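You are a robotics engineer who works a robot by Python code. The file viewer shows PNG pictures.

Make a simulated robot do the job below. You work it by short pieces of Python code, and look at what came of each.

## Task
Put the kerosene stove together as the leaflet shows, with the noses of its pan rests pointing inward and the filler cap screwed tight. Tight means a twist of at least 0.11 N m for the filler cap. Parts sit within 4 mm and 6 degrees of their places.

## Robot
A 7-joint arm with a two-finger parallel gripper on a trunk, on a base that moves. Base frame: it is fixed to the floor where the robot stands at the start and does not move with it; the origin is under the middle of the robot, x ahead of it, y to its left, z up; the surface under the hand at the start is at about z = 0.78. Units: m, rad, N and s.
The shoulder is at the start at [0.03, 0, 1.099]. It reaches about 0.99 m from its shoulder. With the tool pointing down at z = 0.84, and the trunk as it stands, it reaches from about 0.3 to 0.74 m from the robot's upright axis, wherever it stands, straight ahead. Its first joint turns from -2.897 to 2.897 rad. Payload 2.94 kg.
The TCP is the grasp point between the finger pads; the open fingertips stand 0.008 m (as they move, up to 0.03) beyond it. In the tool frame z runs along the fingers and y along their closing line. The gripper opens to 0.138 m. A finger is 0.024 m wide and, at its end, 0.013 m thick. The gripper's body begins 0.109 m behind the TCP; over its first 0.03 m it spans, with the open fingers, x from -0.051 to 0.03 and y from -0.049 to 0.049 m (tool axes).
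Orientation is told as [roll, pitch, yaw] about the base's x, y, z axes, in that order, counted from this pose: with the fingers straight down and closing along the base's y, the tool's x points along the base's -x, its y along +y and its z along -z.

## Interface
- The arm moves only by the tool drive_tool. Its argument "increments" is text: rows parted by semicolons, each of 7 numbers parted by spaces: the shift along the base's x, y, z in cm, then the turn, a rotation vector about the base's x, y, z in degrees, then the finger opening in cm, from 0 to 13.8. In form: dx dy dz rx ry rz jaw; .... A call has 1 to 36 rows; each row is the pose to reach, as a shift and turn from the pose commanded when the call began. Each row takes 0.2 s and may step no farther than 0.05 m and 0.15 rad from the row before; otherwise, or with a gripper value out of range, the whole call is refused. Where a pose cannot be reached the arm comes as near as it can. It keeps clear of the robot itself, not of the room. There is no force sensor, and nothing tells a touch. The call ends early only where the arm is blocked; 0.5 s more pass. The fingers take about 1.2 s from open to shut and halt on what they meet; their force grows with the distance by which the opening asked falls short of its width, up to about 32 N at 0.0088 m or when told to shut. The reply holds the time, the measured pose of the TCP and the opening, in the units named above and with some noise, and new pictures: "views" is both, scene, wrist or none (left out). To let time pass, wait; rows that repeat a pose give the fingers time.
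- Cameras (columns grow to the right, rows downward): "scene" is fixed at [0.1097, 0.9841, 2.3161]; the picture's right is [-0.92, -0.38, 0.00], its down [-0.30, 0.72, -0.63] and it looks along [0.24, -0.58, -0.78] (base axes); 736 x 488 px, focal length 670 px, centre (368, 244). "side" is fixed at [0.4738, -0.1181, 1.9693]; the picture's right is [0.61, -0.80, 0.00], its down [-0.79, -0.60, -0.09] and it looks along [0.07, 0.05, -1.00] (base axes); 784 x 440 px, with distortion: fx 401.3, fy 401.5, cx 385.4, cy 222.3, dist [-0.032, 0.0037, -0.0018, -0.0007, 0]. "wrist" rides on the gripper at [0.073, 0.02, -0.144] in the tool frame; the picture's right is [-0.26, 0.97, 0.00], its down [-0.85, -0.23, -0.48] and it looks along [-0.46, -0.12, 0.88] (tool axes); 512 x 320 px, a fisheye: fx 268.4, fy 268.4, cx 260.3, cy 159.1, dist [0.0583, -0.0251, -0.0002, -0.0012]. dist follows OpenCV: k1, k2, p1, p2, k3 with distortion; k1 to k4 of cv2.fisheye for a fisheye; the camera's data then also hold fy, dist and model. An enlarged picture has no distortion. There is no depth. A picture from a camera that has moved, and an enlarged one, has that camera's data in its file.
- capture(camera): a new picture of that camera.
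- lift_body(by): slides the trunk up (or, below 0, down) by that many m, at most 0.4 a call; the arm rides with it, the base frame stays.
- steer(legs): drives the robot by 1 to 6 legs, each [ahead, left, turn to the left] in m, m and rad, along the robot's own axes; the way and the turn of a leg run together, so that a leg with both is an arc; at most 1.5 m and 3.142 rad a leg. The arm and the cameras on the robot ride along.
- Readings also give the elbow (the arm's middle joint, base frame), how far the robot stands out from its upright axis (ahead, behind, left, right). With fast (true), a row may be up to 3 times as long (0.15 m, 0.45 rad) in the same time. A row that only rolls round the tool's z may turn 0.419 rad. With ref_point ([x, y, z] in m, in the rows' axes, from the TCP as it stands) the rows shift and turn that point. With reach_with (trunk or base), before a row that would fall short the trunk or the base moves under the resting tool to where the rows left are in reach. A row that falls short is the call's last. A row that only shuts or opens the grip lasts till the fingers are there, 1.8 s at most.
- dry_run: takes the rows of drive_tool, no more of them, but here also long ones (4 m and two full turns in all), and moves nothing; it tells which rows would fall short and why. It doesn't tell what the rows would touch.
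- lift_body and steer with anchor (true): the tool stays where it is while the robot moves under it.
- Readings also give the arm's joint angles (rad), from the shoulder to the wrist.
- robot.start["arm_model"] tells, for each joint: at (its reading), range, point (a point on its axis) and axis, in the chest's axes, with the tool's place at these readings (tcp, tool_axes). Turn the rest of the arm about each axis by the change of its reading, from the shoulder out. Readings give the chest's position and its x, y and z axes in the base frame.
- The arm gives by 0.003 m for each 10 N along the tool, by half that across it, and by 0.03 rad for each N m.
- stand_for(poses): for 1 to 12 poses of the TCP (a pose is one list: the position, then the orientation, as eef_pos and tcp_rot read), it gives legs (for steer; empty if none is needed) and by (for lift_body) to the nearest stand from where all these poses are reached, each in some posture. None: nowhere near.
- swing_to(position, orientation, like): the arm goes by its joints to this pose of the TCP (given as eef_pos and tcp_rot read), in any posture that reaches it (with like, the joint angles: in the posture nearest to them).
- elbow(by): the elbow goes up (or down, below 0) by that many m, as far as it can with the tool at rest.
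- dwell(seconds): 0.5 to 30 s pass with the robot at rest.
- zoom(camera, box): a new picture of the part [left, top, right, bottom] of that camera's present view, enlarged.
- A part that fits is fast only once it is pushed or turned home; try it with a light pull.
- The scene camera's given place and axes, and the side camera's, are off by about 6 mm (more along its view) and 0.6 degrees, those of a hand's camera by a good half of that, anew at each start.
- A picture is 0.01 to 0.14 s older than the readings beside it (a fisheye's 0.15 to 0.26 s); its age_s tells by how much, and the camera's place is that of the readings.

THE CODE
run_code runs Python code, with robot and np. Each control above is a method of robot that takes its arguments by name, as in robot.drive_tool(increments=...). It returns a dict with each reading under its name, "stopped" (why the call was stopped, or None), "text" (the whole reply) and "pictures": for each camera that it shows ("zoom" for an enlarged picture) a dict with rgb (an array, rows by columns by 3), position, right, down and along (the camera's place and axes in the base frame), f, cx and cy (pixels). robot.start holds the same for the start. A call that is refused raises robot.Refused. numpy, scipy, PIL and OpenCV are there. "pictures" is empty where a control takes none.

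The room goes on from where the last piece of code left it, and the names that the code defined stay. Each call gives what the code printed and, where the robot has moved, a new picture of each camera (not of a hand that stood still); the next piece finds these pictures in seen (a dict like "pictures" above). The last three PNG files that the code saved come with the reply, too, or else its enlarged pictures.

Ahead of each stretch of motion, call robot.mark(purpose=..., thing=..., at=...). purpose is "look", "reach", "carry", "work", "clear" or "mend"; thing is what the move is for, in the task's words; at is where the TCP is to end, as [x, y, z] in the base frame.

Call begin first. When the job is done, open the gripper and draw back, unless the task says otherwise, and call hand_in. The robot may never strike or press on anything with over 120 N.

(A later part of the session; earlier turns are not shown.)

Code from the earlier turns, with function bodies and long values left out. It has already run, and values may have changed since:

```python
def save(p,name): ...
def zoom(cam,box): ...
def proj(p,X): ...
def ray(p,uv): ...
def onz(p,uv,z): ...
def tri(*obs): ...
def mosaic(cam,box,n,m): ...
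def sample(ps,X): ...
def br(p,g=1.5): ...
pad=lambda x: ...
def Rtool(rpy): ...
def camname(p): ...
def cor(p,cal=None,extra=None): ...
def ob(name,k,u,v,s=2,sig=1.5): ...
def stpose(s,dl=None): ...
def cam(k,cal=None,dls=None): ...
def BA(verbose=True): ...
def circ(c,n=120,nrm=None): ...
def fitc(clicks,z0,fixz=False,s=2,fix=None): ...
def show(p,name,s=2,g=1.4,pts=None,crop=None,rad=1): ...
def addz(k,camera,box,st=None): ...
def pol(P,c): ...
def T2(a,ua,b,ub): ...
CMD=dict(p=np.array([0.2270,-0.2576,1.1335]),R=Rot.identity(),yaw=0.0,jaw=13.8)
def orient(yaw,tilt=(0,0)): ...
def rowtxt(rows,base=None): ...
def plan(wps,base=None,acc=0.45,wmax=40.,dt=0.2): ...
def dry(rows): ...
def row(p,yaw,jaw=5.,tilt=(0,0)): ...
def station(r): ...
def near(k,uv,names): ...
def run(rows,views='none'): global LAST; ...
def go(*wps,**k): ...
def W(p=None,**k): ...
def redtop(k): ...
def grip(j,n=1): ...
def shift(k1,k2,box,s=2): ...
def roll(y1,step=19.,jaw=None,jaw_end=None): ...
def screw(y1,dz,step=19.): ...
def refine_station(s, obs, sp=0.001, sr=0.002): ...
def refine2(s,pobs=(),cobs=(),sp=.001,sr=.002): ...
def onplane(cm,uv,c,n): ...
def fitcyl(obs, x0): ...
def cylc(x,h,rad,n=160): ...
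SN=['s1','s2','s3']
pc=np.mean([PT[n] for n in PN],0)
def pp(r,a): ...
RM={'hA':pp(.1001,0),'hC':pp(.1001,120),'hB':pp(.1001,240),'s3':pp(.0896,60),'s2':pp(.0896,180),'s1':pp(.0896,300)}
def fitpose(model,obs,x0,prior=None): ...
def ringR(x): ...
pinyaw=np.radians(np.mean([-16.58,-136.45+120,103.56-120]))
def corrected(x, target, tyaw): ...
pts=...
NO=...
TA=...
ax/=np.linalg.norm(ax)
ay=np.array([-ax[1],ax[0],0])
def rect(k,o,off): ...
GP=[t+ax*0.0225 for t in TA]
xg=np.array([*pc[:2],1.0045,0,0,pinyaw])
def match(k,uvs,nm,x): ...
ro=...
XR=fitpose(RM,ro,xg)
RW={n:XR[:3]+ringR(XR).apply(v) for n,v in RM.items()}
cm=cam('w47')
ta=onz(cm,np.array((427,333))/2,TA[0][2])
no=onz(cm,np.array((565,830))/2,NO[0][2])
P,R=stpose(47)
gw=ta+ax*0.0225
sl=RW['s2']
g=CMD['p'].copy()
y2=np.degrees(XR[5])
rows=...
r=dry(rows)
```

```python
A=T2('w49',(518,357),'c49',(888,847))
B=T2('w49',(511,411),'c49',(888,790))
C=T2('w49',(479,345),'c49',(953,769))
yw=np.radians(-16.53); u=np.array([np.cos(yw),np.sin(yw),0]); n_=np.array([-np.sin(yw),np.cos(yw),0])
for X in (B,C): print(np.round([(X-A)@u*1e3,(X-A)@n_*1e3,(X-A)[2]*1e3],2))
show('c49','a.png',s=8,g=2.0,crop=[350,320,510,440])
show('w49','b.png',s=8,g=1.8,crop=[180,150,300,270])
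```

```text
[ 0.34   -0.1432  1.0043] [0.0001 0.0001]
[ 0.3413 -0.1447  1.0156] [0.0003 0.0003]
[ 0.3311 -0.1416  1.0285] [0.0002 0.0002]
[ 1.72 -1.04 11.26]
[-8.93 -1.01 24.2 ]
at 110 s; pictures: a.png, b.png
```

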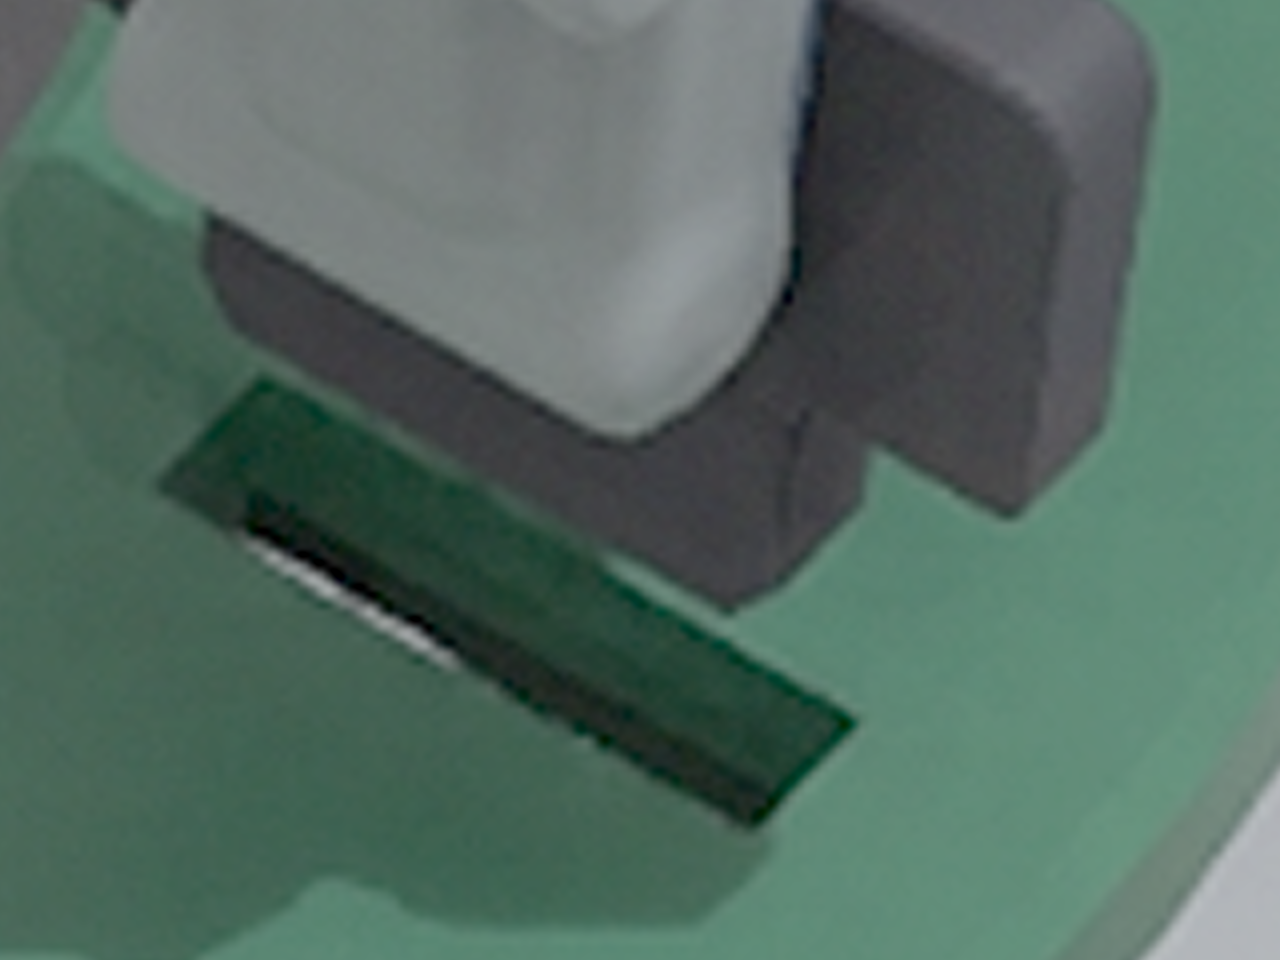

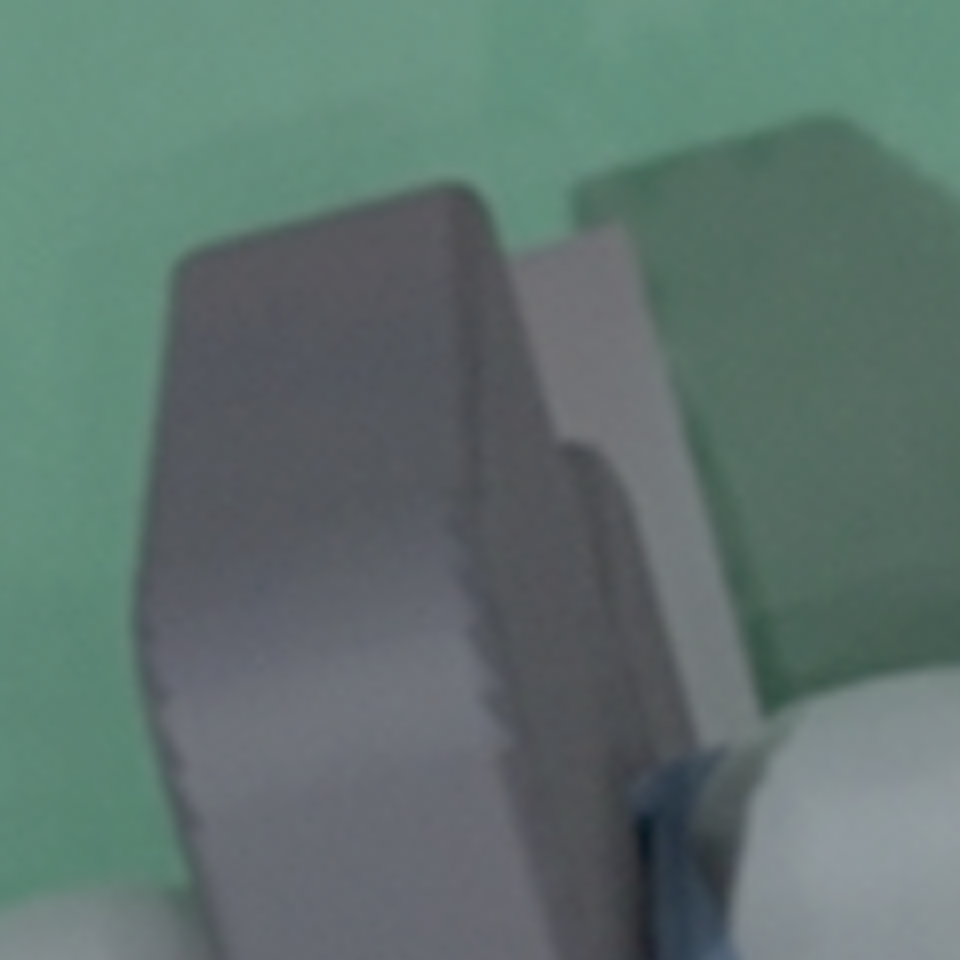

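```python
def loc(X,O=A): return np.round([(X-O)@u*1e3,(X-O)@n_*1e3,(X-O)[2]*1e3],2)
w8=lambda x,y:np.array([180+x/8,150+y/8]); c8=lambda x,y:np.array([350+x/8,320+y/8])
def onpl(c,uv,P,nn):
    o,d=ray(c,uv); return o+d*((P-o)@nn)/(d@nn)
A=T2('w49',w8(627,225)*2,'c49',c8(755,830)*2)
C=T2('w49',w8(478,178)*2,'c49',c8(1015,522)*2)
print('tail bottom +y',loc(C,A)); print('tail bottom -y wrist',loc(onz(cam('w49'),w8(176,260),C[2]),A),'scene',loc(onz(cam('c49'),c8(1110,428),C[2]),A))
for nm,p in dict(s_in_py=(157,487),s_in_my=(265,372),s_out_my=(860,720),s_out_py=(755,830)).items(): print(nm,loc(onz(cam('c49'),c8(*p),A[2]),A))
for nm,p in dict(tab_bot_out=(735,614),tab_cham_out=(785,570),tab_top_out=(803,410),tab_bot_in=(238,333),tab_cham_in=(203,265)).items(): print(nm,loc(onpl(cam('c49'),c8(*p),C,n_),A))
for nm,p in dict(t1=(590,443),t2=(630,495),t3=(700,745)).items(): print(nm,loc(onpl(cam('w49'),w8(*p),C,n_),A))
print('slot edge wrist',loc(onz(cam('w49'),w8(765,712),A[2]),A))
```

```text
[ 0.3399 -0.1433  1.0042] [0.0001 0.0001]
[ 0.3311 -0.1416  1.0283] [0.0001 0.0001]
tail bottom +y [-8.94 -0.88 24.15]
tail bottom -y wrist [-9.01 -7.52 24.15] scene [-8.91 -7.3  24.15]
s_in_py [28.64  0.25  0.  ]
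s_in_my [28.81 -7.5   0.  ]
s_out_my [-0.04 -7.4   0.  ]
s_out_py [-0.09  0.01  0.  ]
tab_bot_out [ 2.75 -0.88 10.21]
tab_cham_out [ 0.86 -0.88 14.24]
tab_top_out [ 1.17 -0.88 23.59]
tab_bot_in [26.61 -0.88  9.78]
tab_cham_in [28.61 -0.88 12.44]
t1 [-0.07 -0.88 15.7 ]
t2 [ 3.51 -0.88  9.23]
t3 [ 9.87 -0.88  9.24]
slot edge wrist [12.87  0.09  0.  ]
at 110 s; pictures: none, as the robot has not moved
```

```python
p=CMD['p']+0.00045*n_-0.0004*u
robot.mark(purpose='carry',thing='pan rest 1',at=[float(p[0]),float(p[1]),1.038])
r=go(W([p[0],p[1],1.0485],v=0.02))
addz('w50','wrist',[200,70,320,190]); addz('c50','scene',[410,175,480,235])
show('w50','a.png'); show('c50','b.png',s=6,g=2.0,crop=[330,290,530,450])
```

```text
st 50 t 110.6 pos [0.3528, -0.1507, 1.0496] err mm [ 0.3 -0.6  1.1] rot err [0.0022 0.0004 0.0016] w 0.0067 
  q [-0.468, -0.415, -0.902, 2.29, -0.353, 1.143, 0.049] elbow [0.0344, -0.063, 1.437] chest [0.1032, 0.0192, 1.0979]
at 111 s; pictures: scene, wrist, side, a.png, b.png
```

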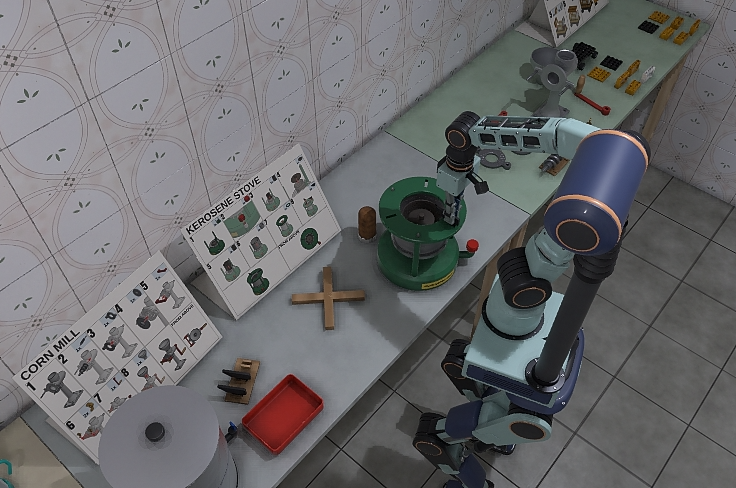

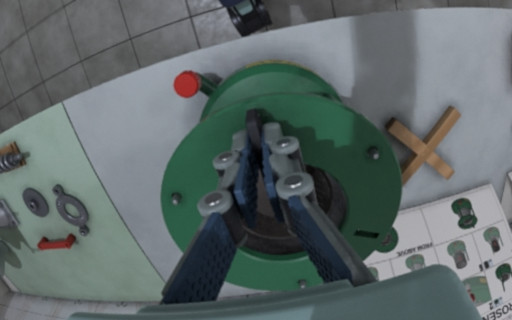

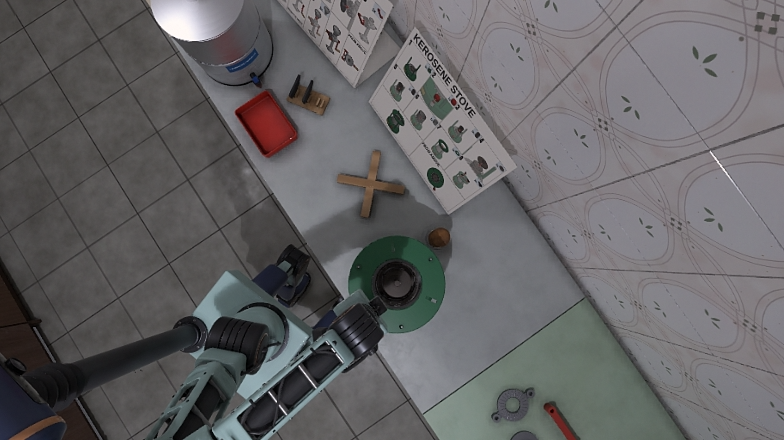

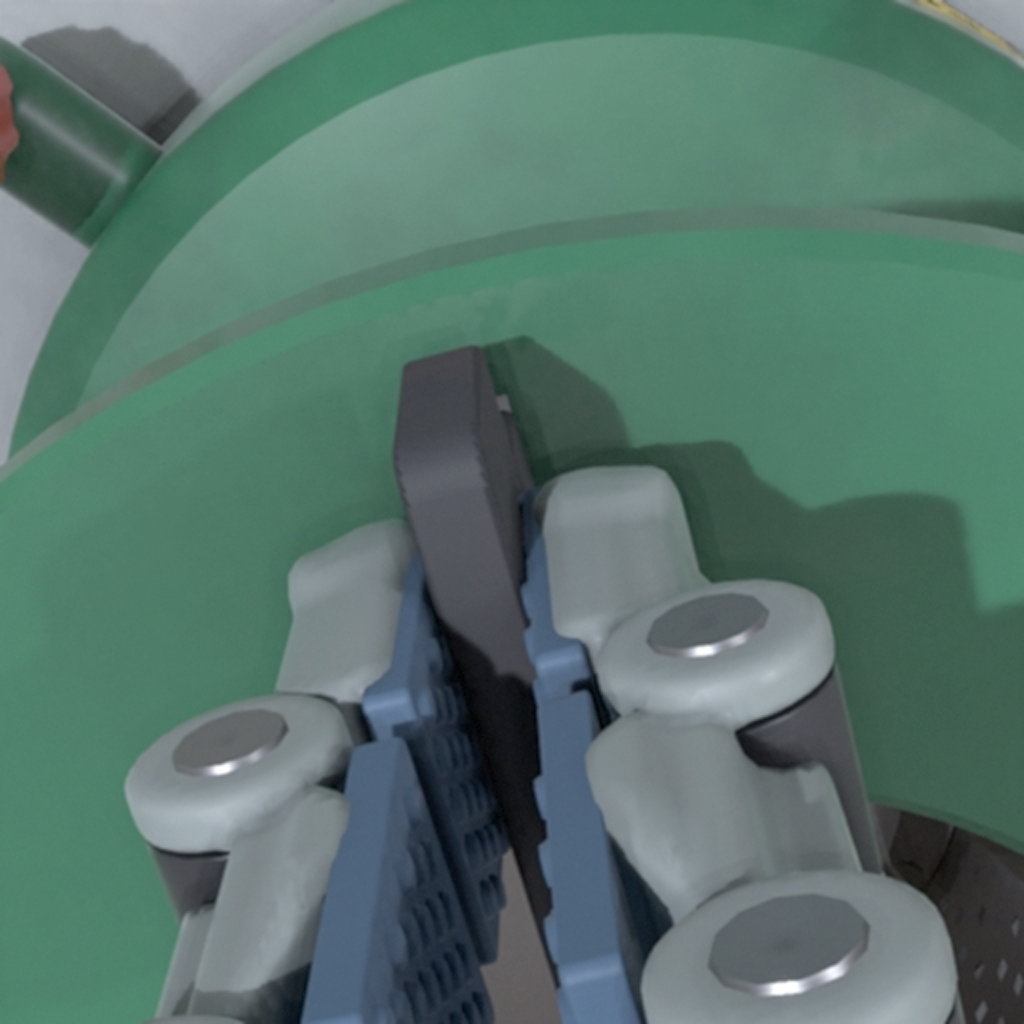

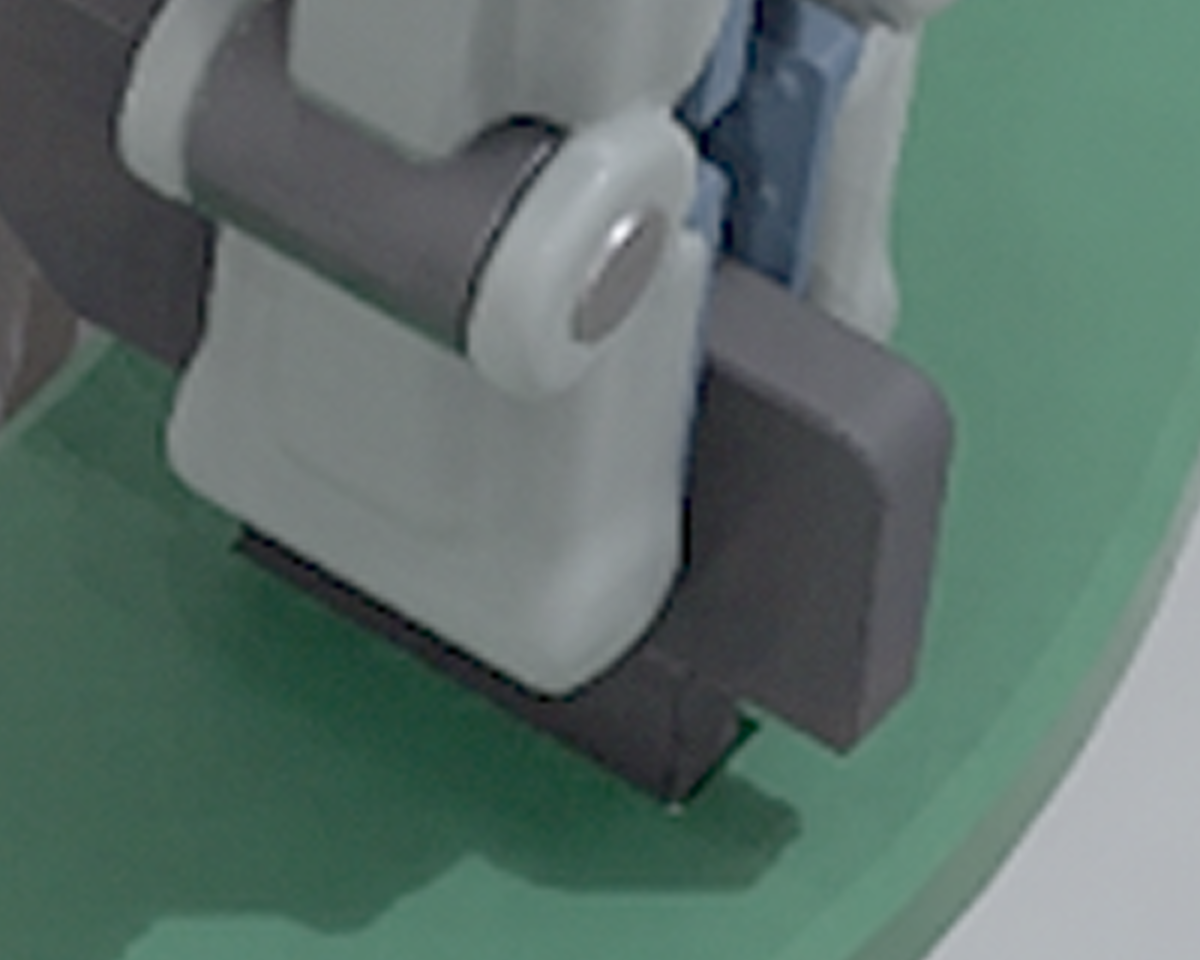

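```python
p=CMD['p'].copy()
r=go(W([p[0],p[1],1.0362],v=0.02))
addz('w51','wrist',[200,70,320,190]); addz('c51','scene',[410,175,480,235]); addz('s51','side',[345,232,450,335])
show('w51','a.png'); show('c51','b.png',s=6,g=2.0,crop=[330,290,530,470]); show('c51','c.png')
```

```text
st 51 t 111.7 pos [0.3512, -0.1498, 1.0374] err mm [-1.3  0.3  1.2] rot err [ 0.0033 -0.0031  0.0016] w 0.0067 
  q [-0.469, -0.405, -0.92, 2.314, -0.354, 1.105, 0.04] elbow [0.037, -0.0605, 1.438] chest [0.1029, 0.0194, 1.0981]
at 112 s; pictures: scene, wrist, side, a.png, b.png, c.png
```

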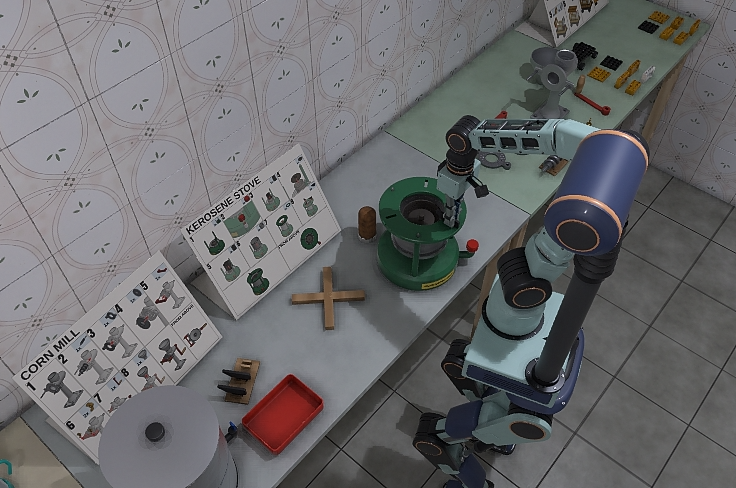

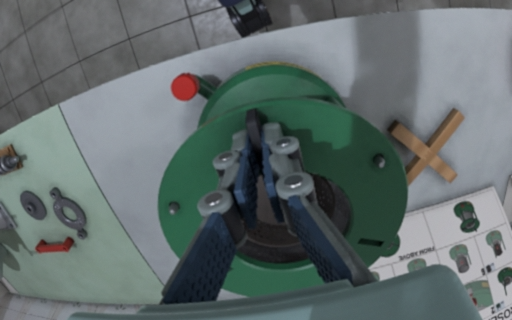

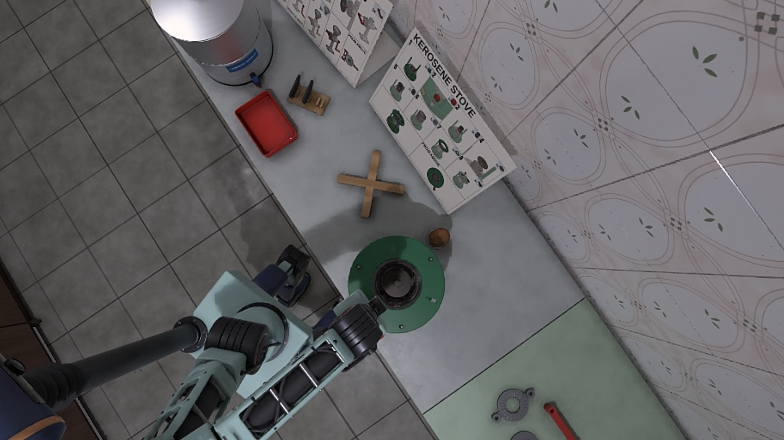

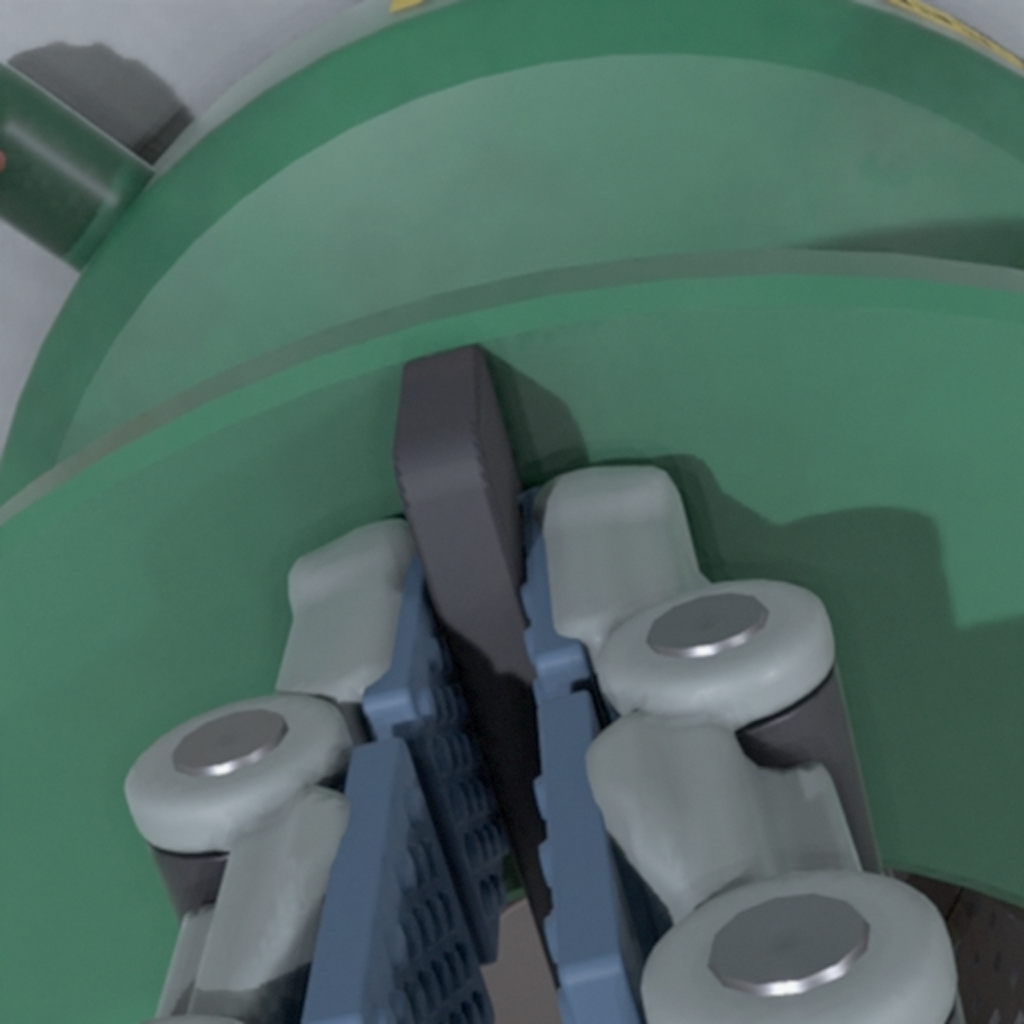

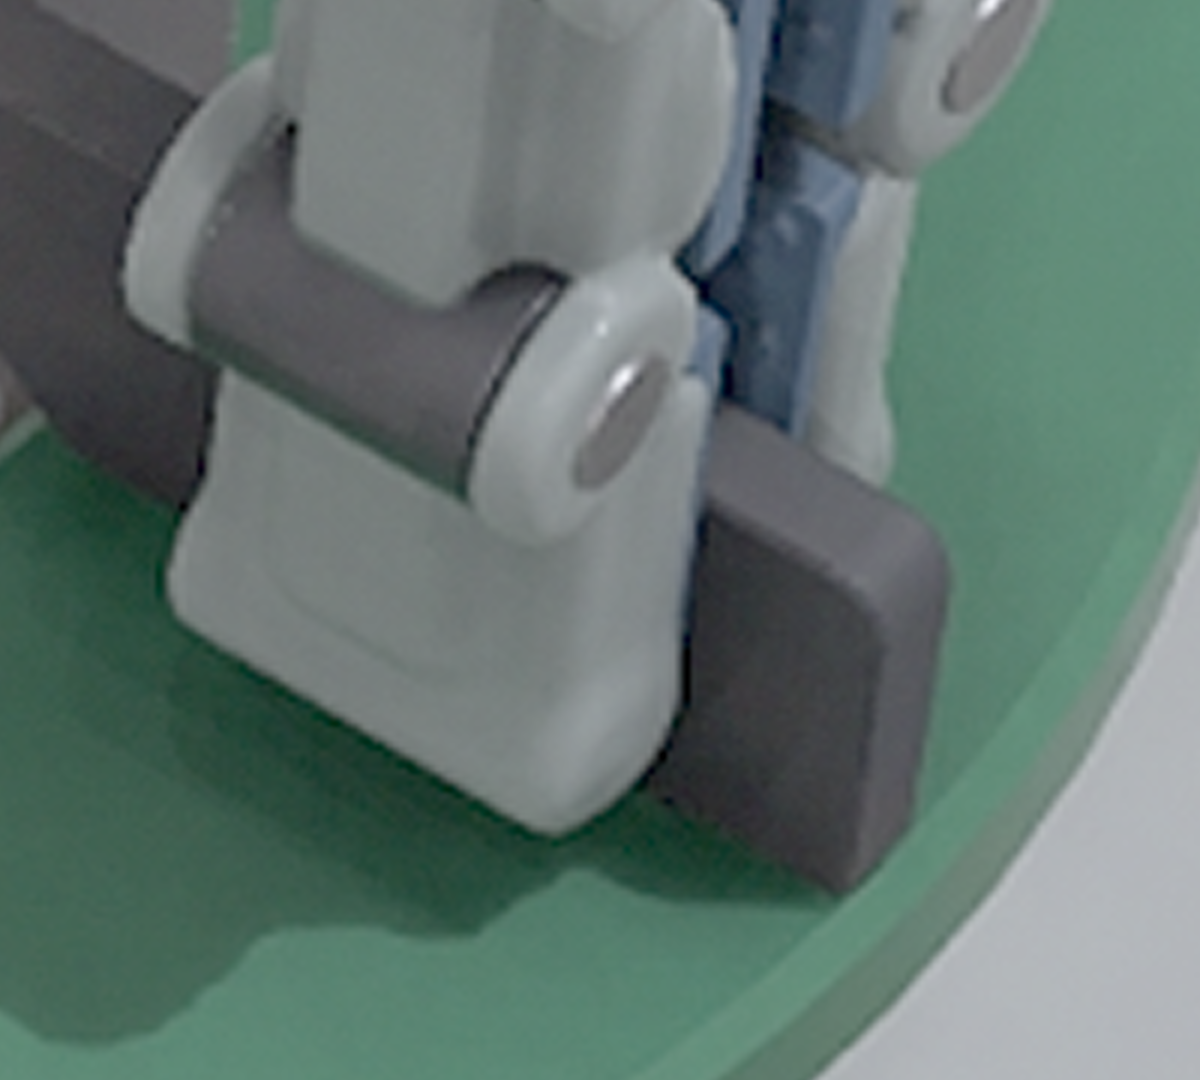

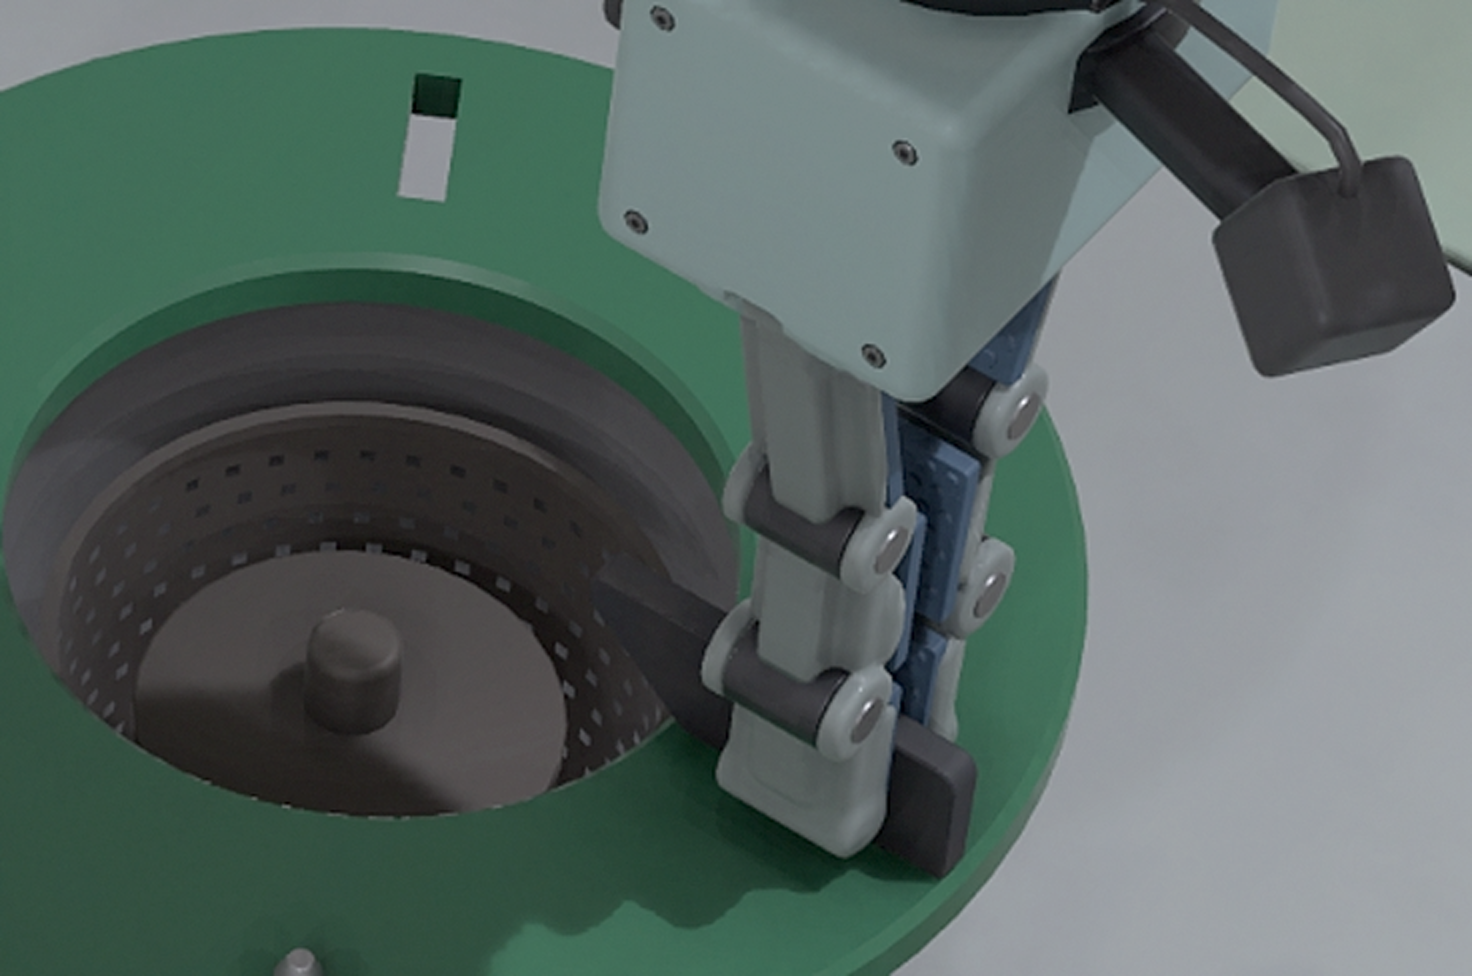

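```python
c6=lambda x,y:np.array([330+x/6,290+y/6])
X=T2('w51',(479,344),'c51',c6(843,897)*2); print(loc(X,A))
# same corner, in the known +y face plane
for k,uv in (('c49',c8(1015,522)),('c50',c6(845,757)),('c51',c6(843,897))): print(k,loc(onpl(cam(k),uv,A-0.0004*n_,n_),A))
for box in ([190,20,250,110],[120,465,180,488],[100,115,250,160],[100,380,260,420]):
    print(box,shift('c49','c51',box))
show('s51','a.png')
```

```text
[ 0.3299 -0.14    1.0043] [0.0002 0.0002]
[-10.53   0.35   0.19]
c49 [-9.05 -0.4  24.78]
c50 [-8.71 -0.4   9.68]
c51 [-9.92 -0.4  -0.76]
[190, 20, 250, 110] (array([-7.58,  3.67], dtype=float32), 0.999)
[120, 465, 180, 488] (array([-0.05, -0.03], dtype=float32), 0.999)
[100, 115, 250, 160] None
[100, 380, 260, 420] (array([0.14, 0.03], dtype=float32), 0.993)
at 112 s; pictures: a.png
```

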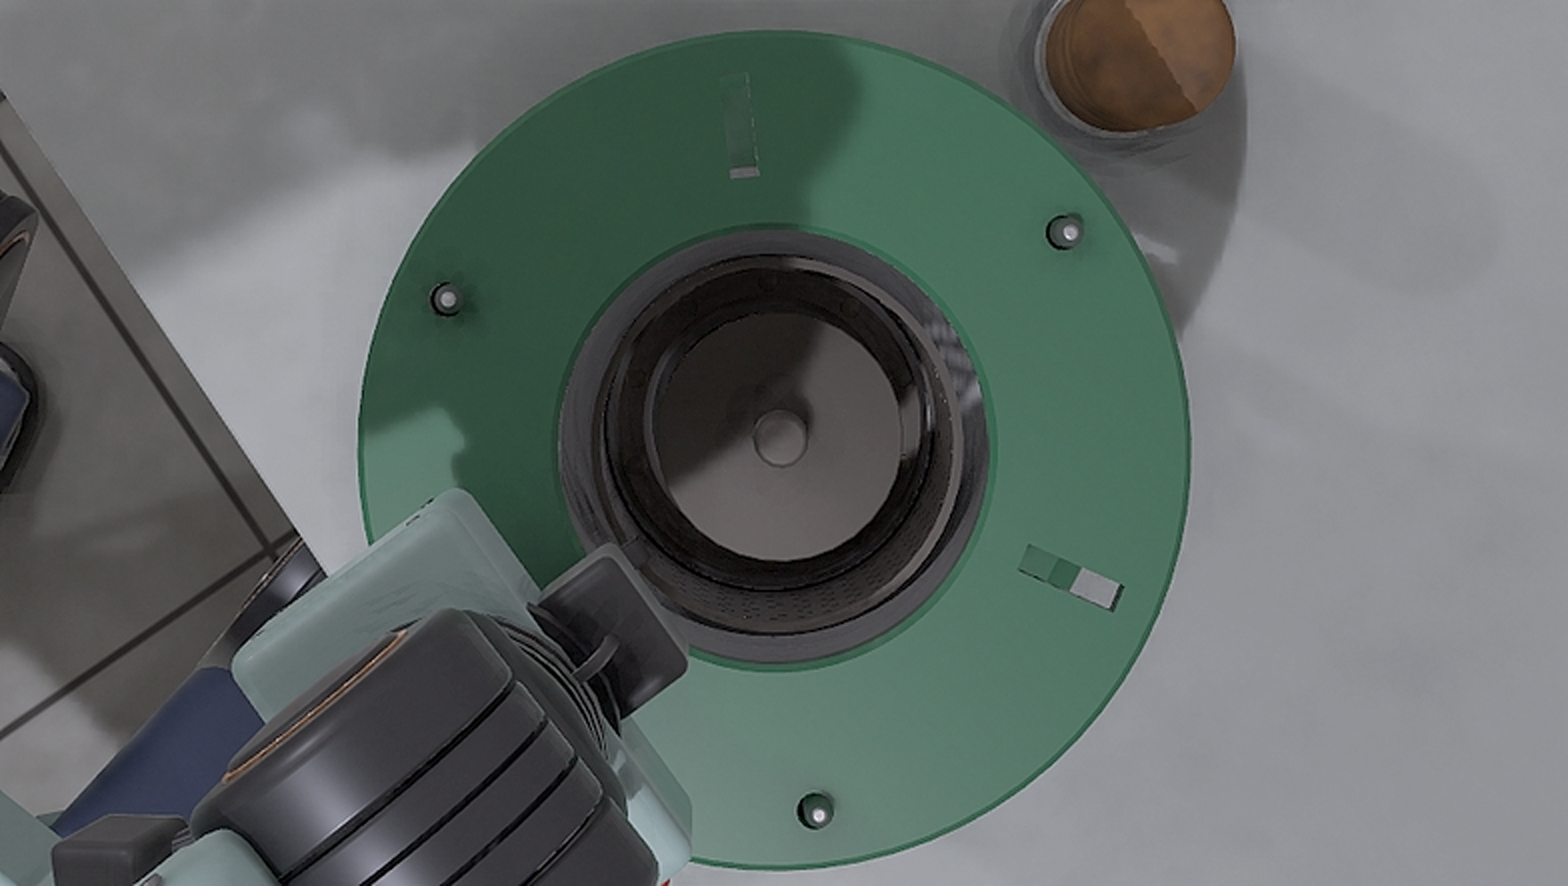

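```python
p=CMD['p'].copy()
addz('cr51','scene',[200,325,280,400])
g2=GP[1]+np.array([0,-0.001,0])
rows1=[(p+[0,0,-0.0008],CMD['yaw'],0.0,(0,0)),(p+[0,0,-0.0008],CMD['yaw'],2.2,(0,0))]
b=dict(CMD); b.update(p=rows1[-1][0],jaw=2.2)
rows2=plan([W([p[0],p[1],1.10],v=0.10,r=0.025),W([0.50,0.03,1.10],yaw=-5,r=0.08),W([g2[0],g2[1],0.97],yaw=14.46,r=0.06),W([g2[0],g2[1],0.868],v=0.12)],base=b)
print(len(rows2)); r=dry(rows1+rows2); print(r['text'][:300])
show('cr51','a.png',pts=[(np.array(TA),(255,0,0)),(np.array(NO),(0,255,0))],rad=2)
```

```text
23
every row is in reach
every row is in reach
at 112 s; pictures: scene, wrist, side, a.png
```

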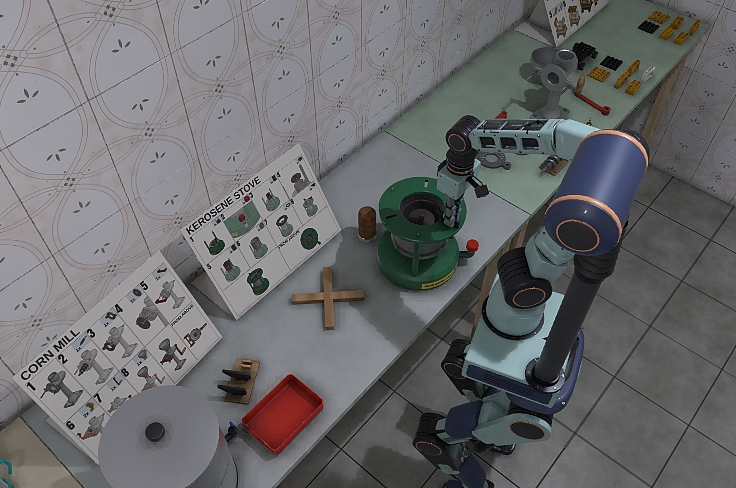

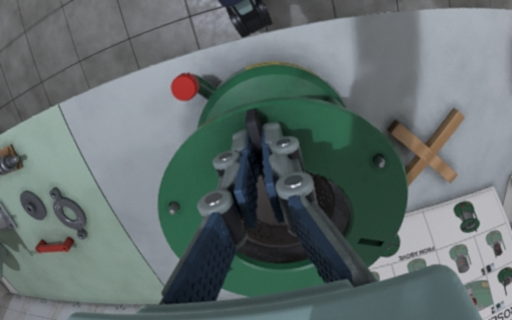

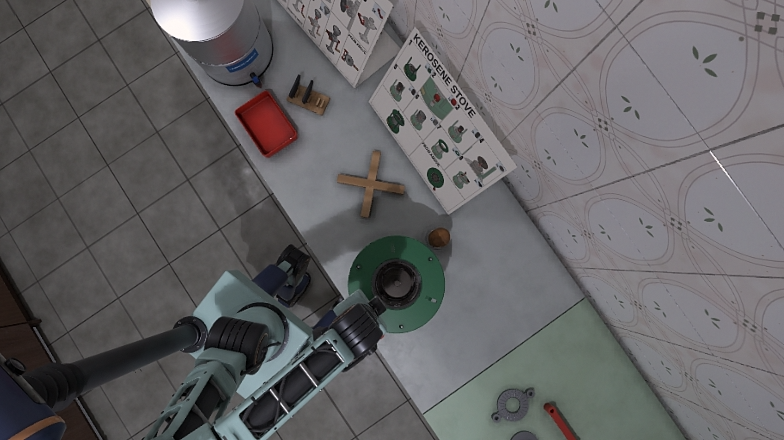

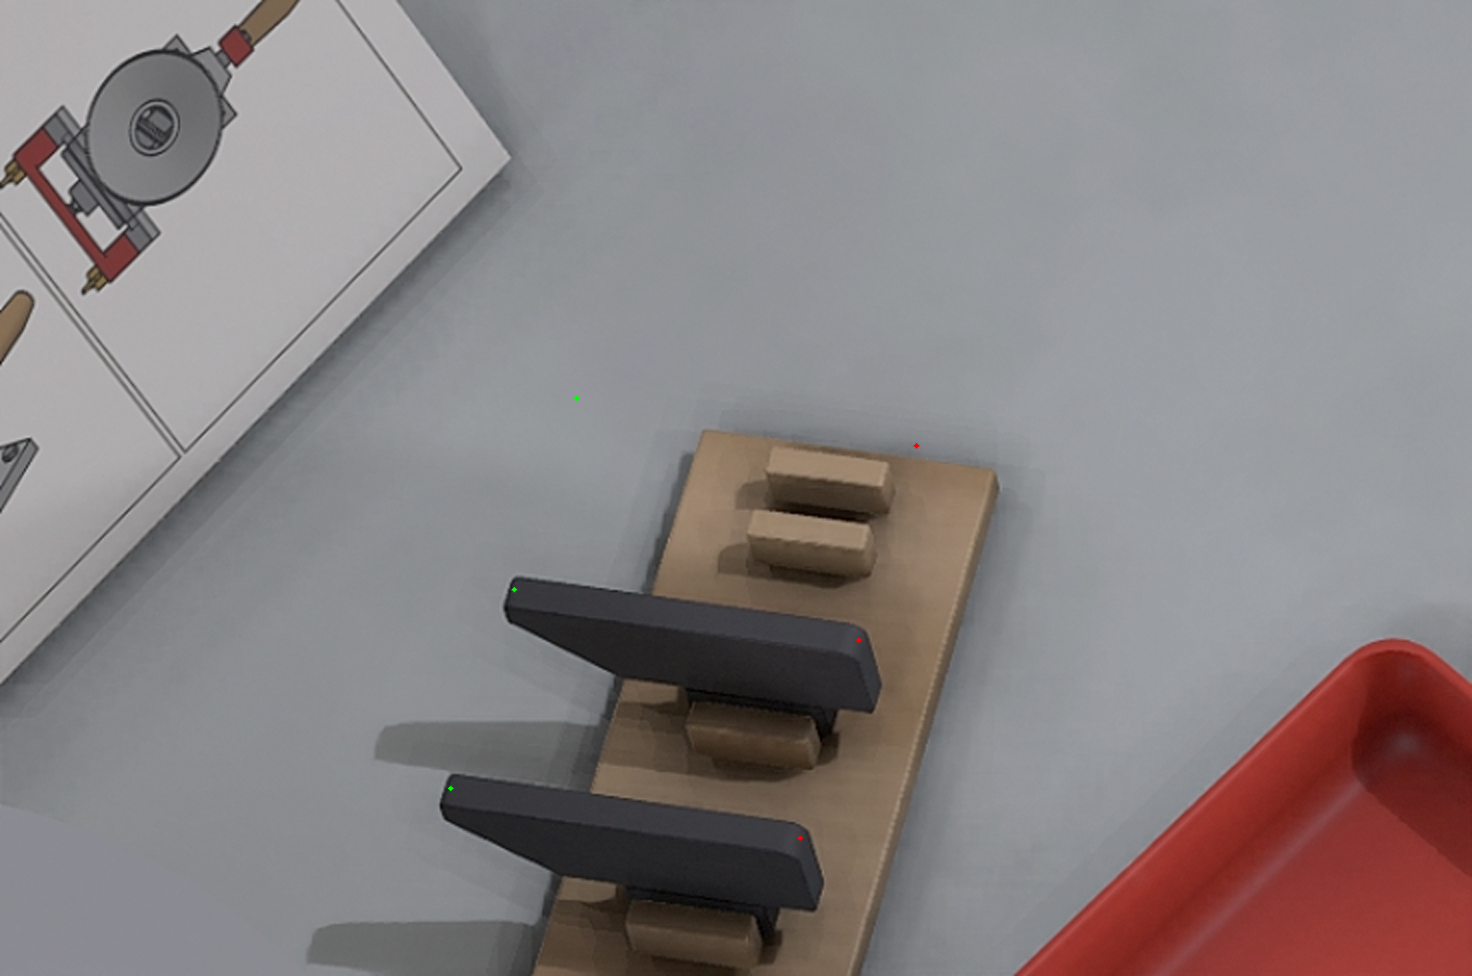

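```python
robot.mark(purpose='clear',thing='pan rest 1',at=[float(p[0]),float(p[1]),1.08])
k=next(i for i,r_ in enumerate(rows2) if r_[0][2]>1.075)
r=run(rows1)
robot.mark(purpose='reach',thing='pan rest 2',at=[float(g2[0]),float(g2[1]),0.8345])
r=run(rows2)
addz('w53','wrist',[190,60,340,210]); addz('c53','scene',[370,165,475,255]); addz('s53','side',[345,232,450,335]); addz('cr53','scene',[200,325,280,400])
show('w53','a.png',pts=[(np.array(TA),(255,0,0)),(np.array(NO),(0,255,0))],rad=2); show('c53','b.png'); show('s53','c.png')
```

```text
st 52 t 112.5 pos [0.352, -0.149, 1.0331] err mm [-0.5  1.1 -2.3] rot err [ 0.0033 -0.0031  0.0016] w 0.0221 
  q [-0.471, -0.401, -0.923, 2.321, -0.354, 1.094, 0.04] elbow [0.0389, -0.0629, 1.4381] chest [0.1031, 0.0193, 1.0978]
st 53 t 117.5 pos [0.712, 0.3616, 0.8676] err mm [-0.3 -0.1 -0.4] rot err [ 0.     -0.0041 -0.0064] w 0.0221 
  q [-0.686, 1.108, -0.375, 0.862, 0.354, 1.218, 0.14] elbow [0.4033, 0.2189, 1.228] chest [0.1036, 0.0189, 1.0965]
at 117 s; pictures: scene, wrist, side, a.png, b.png, c.png
```

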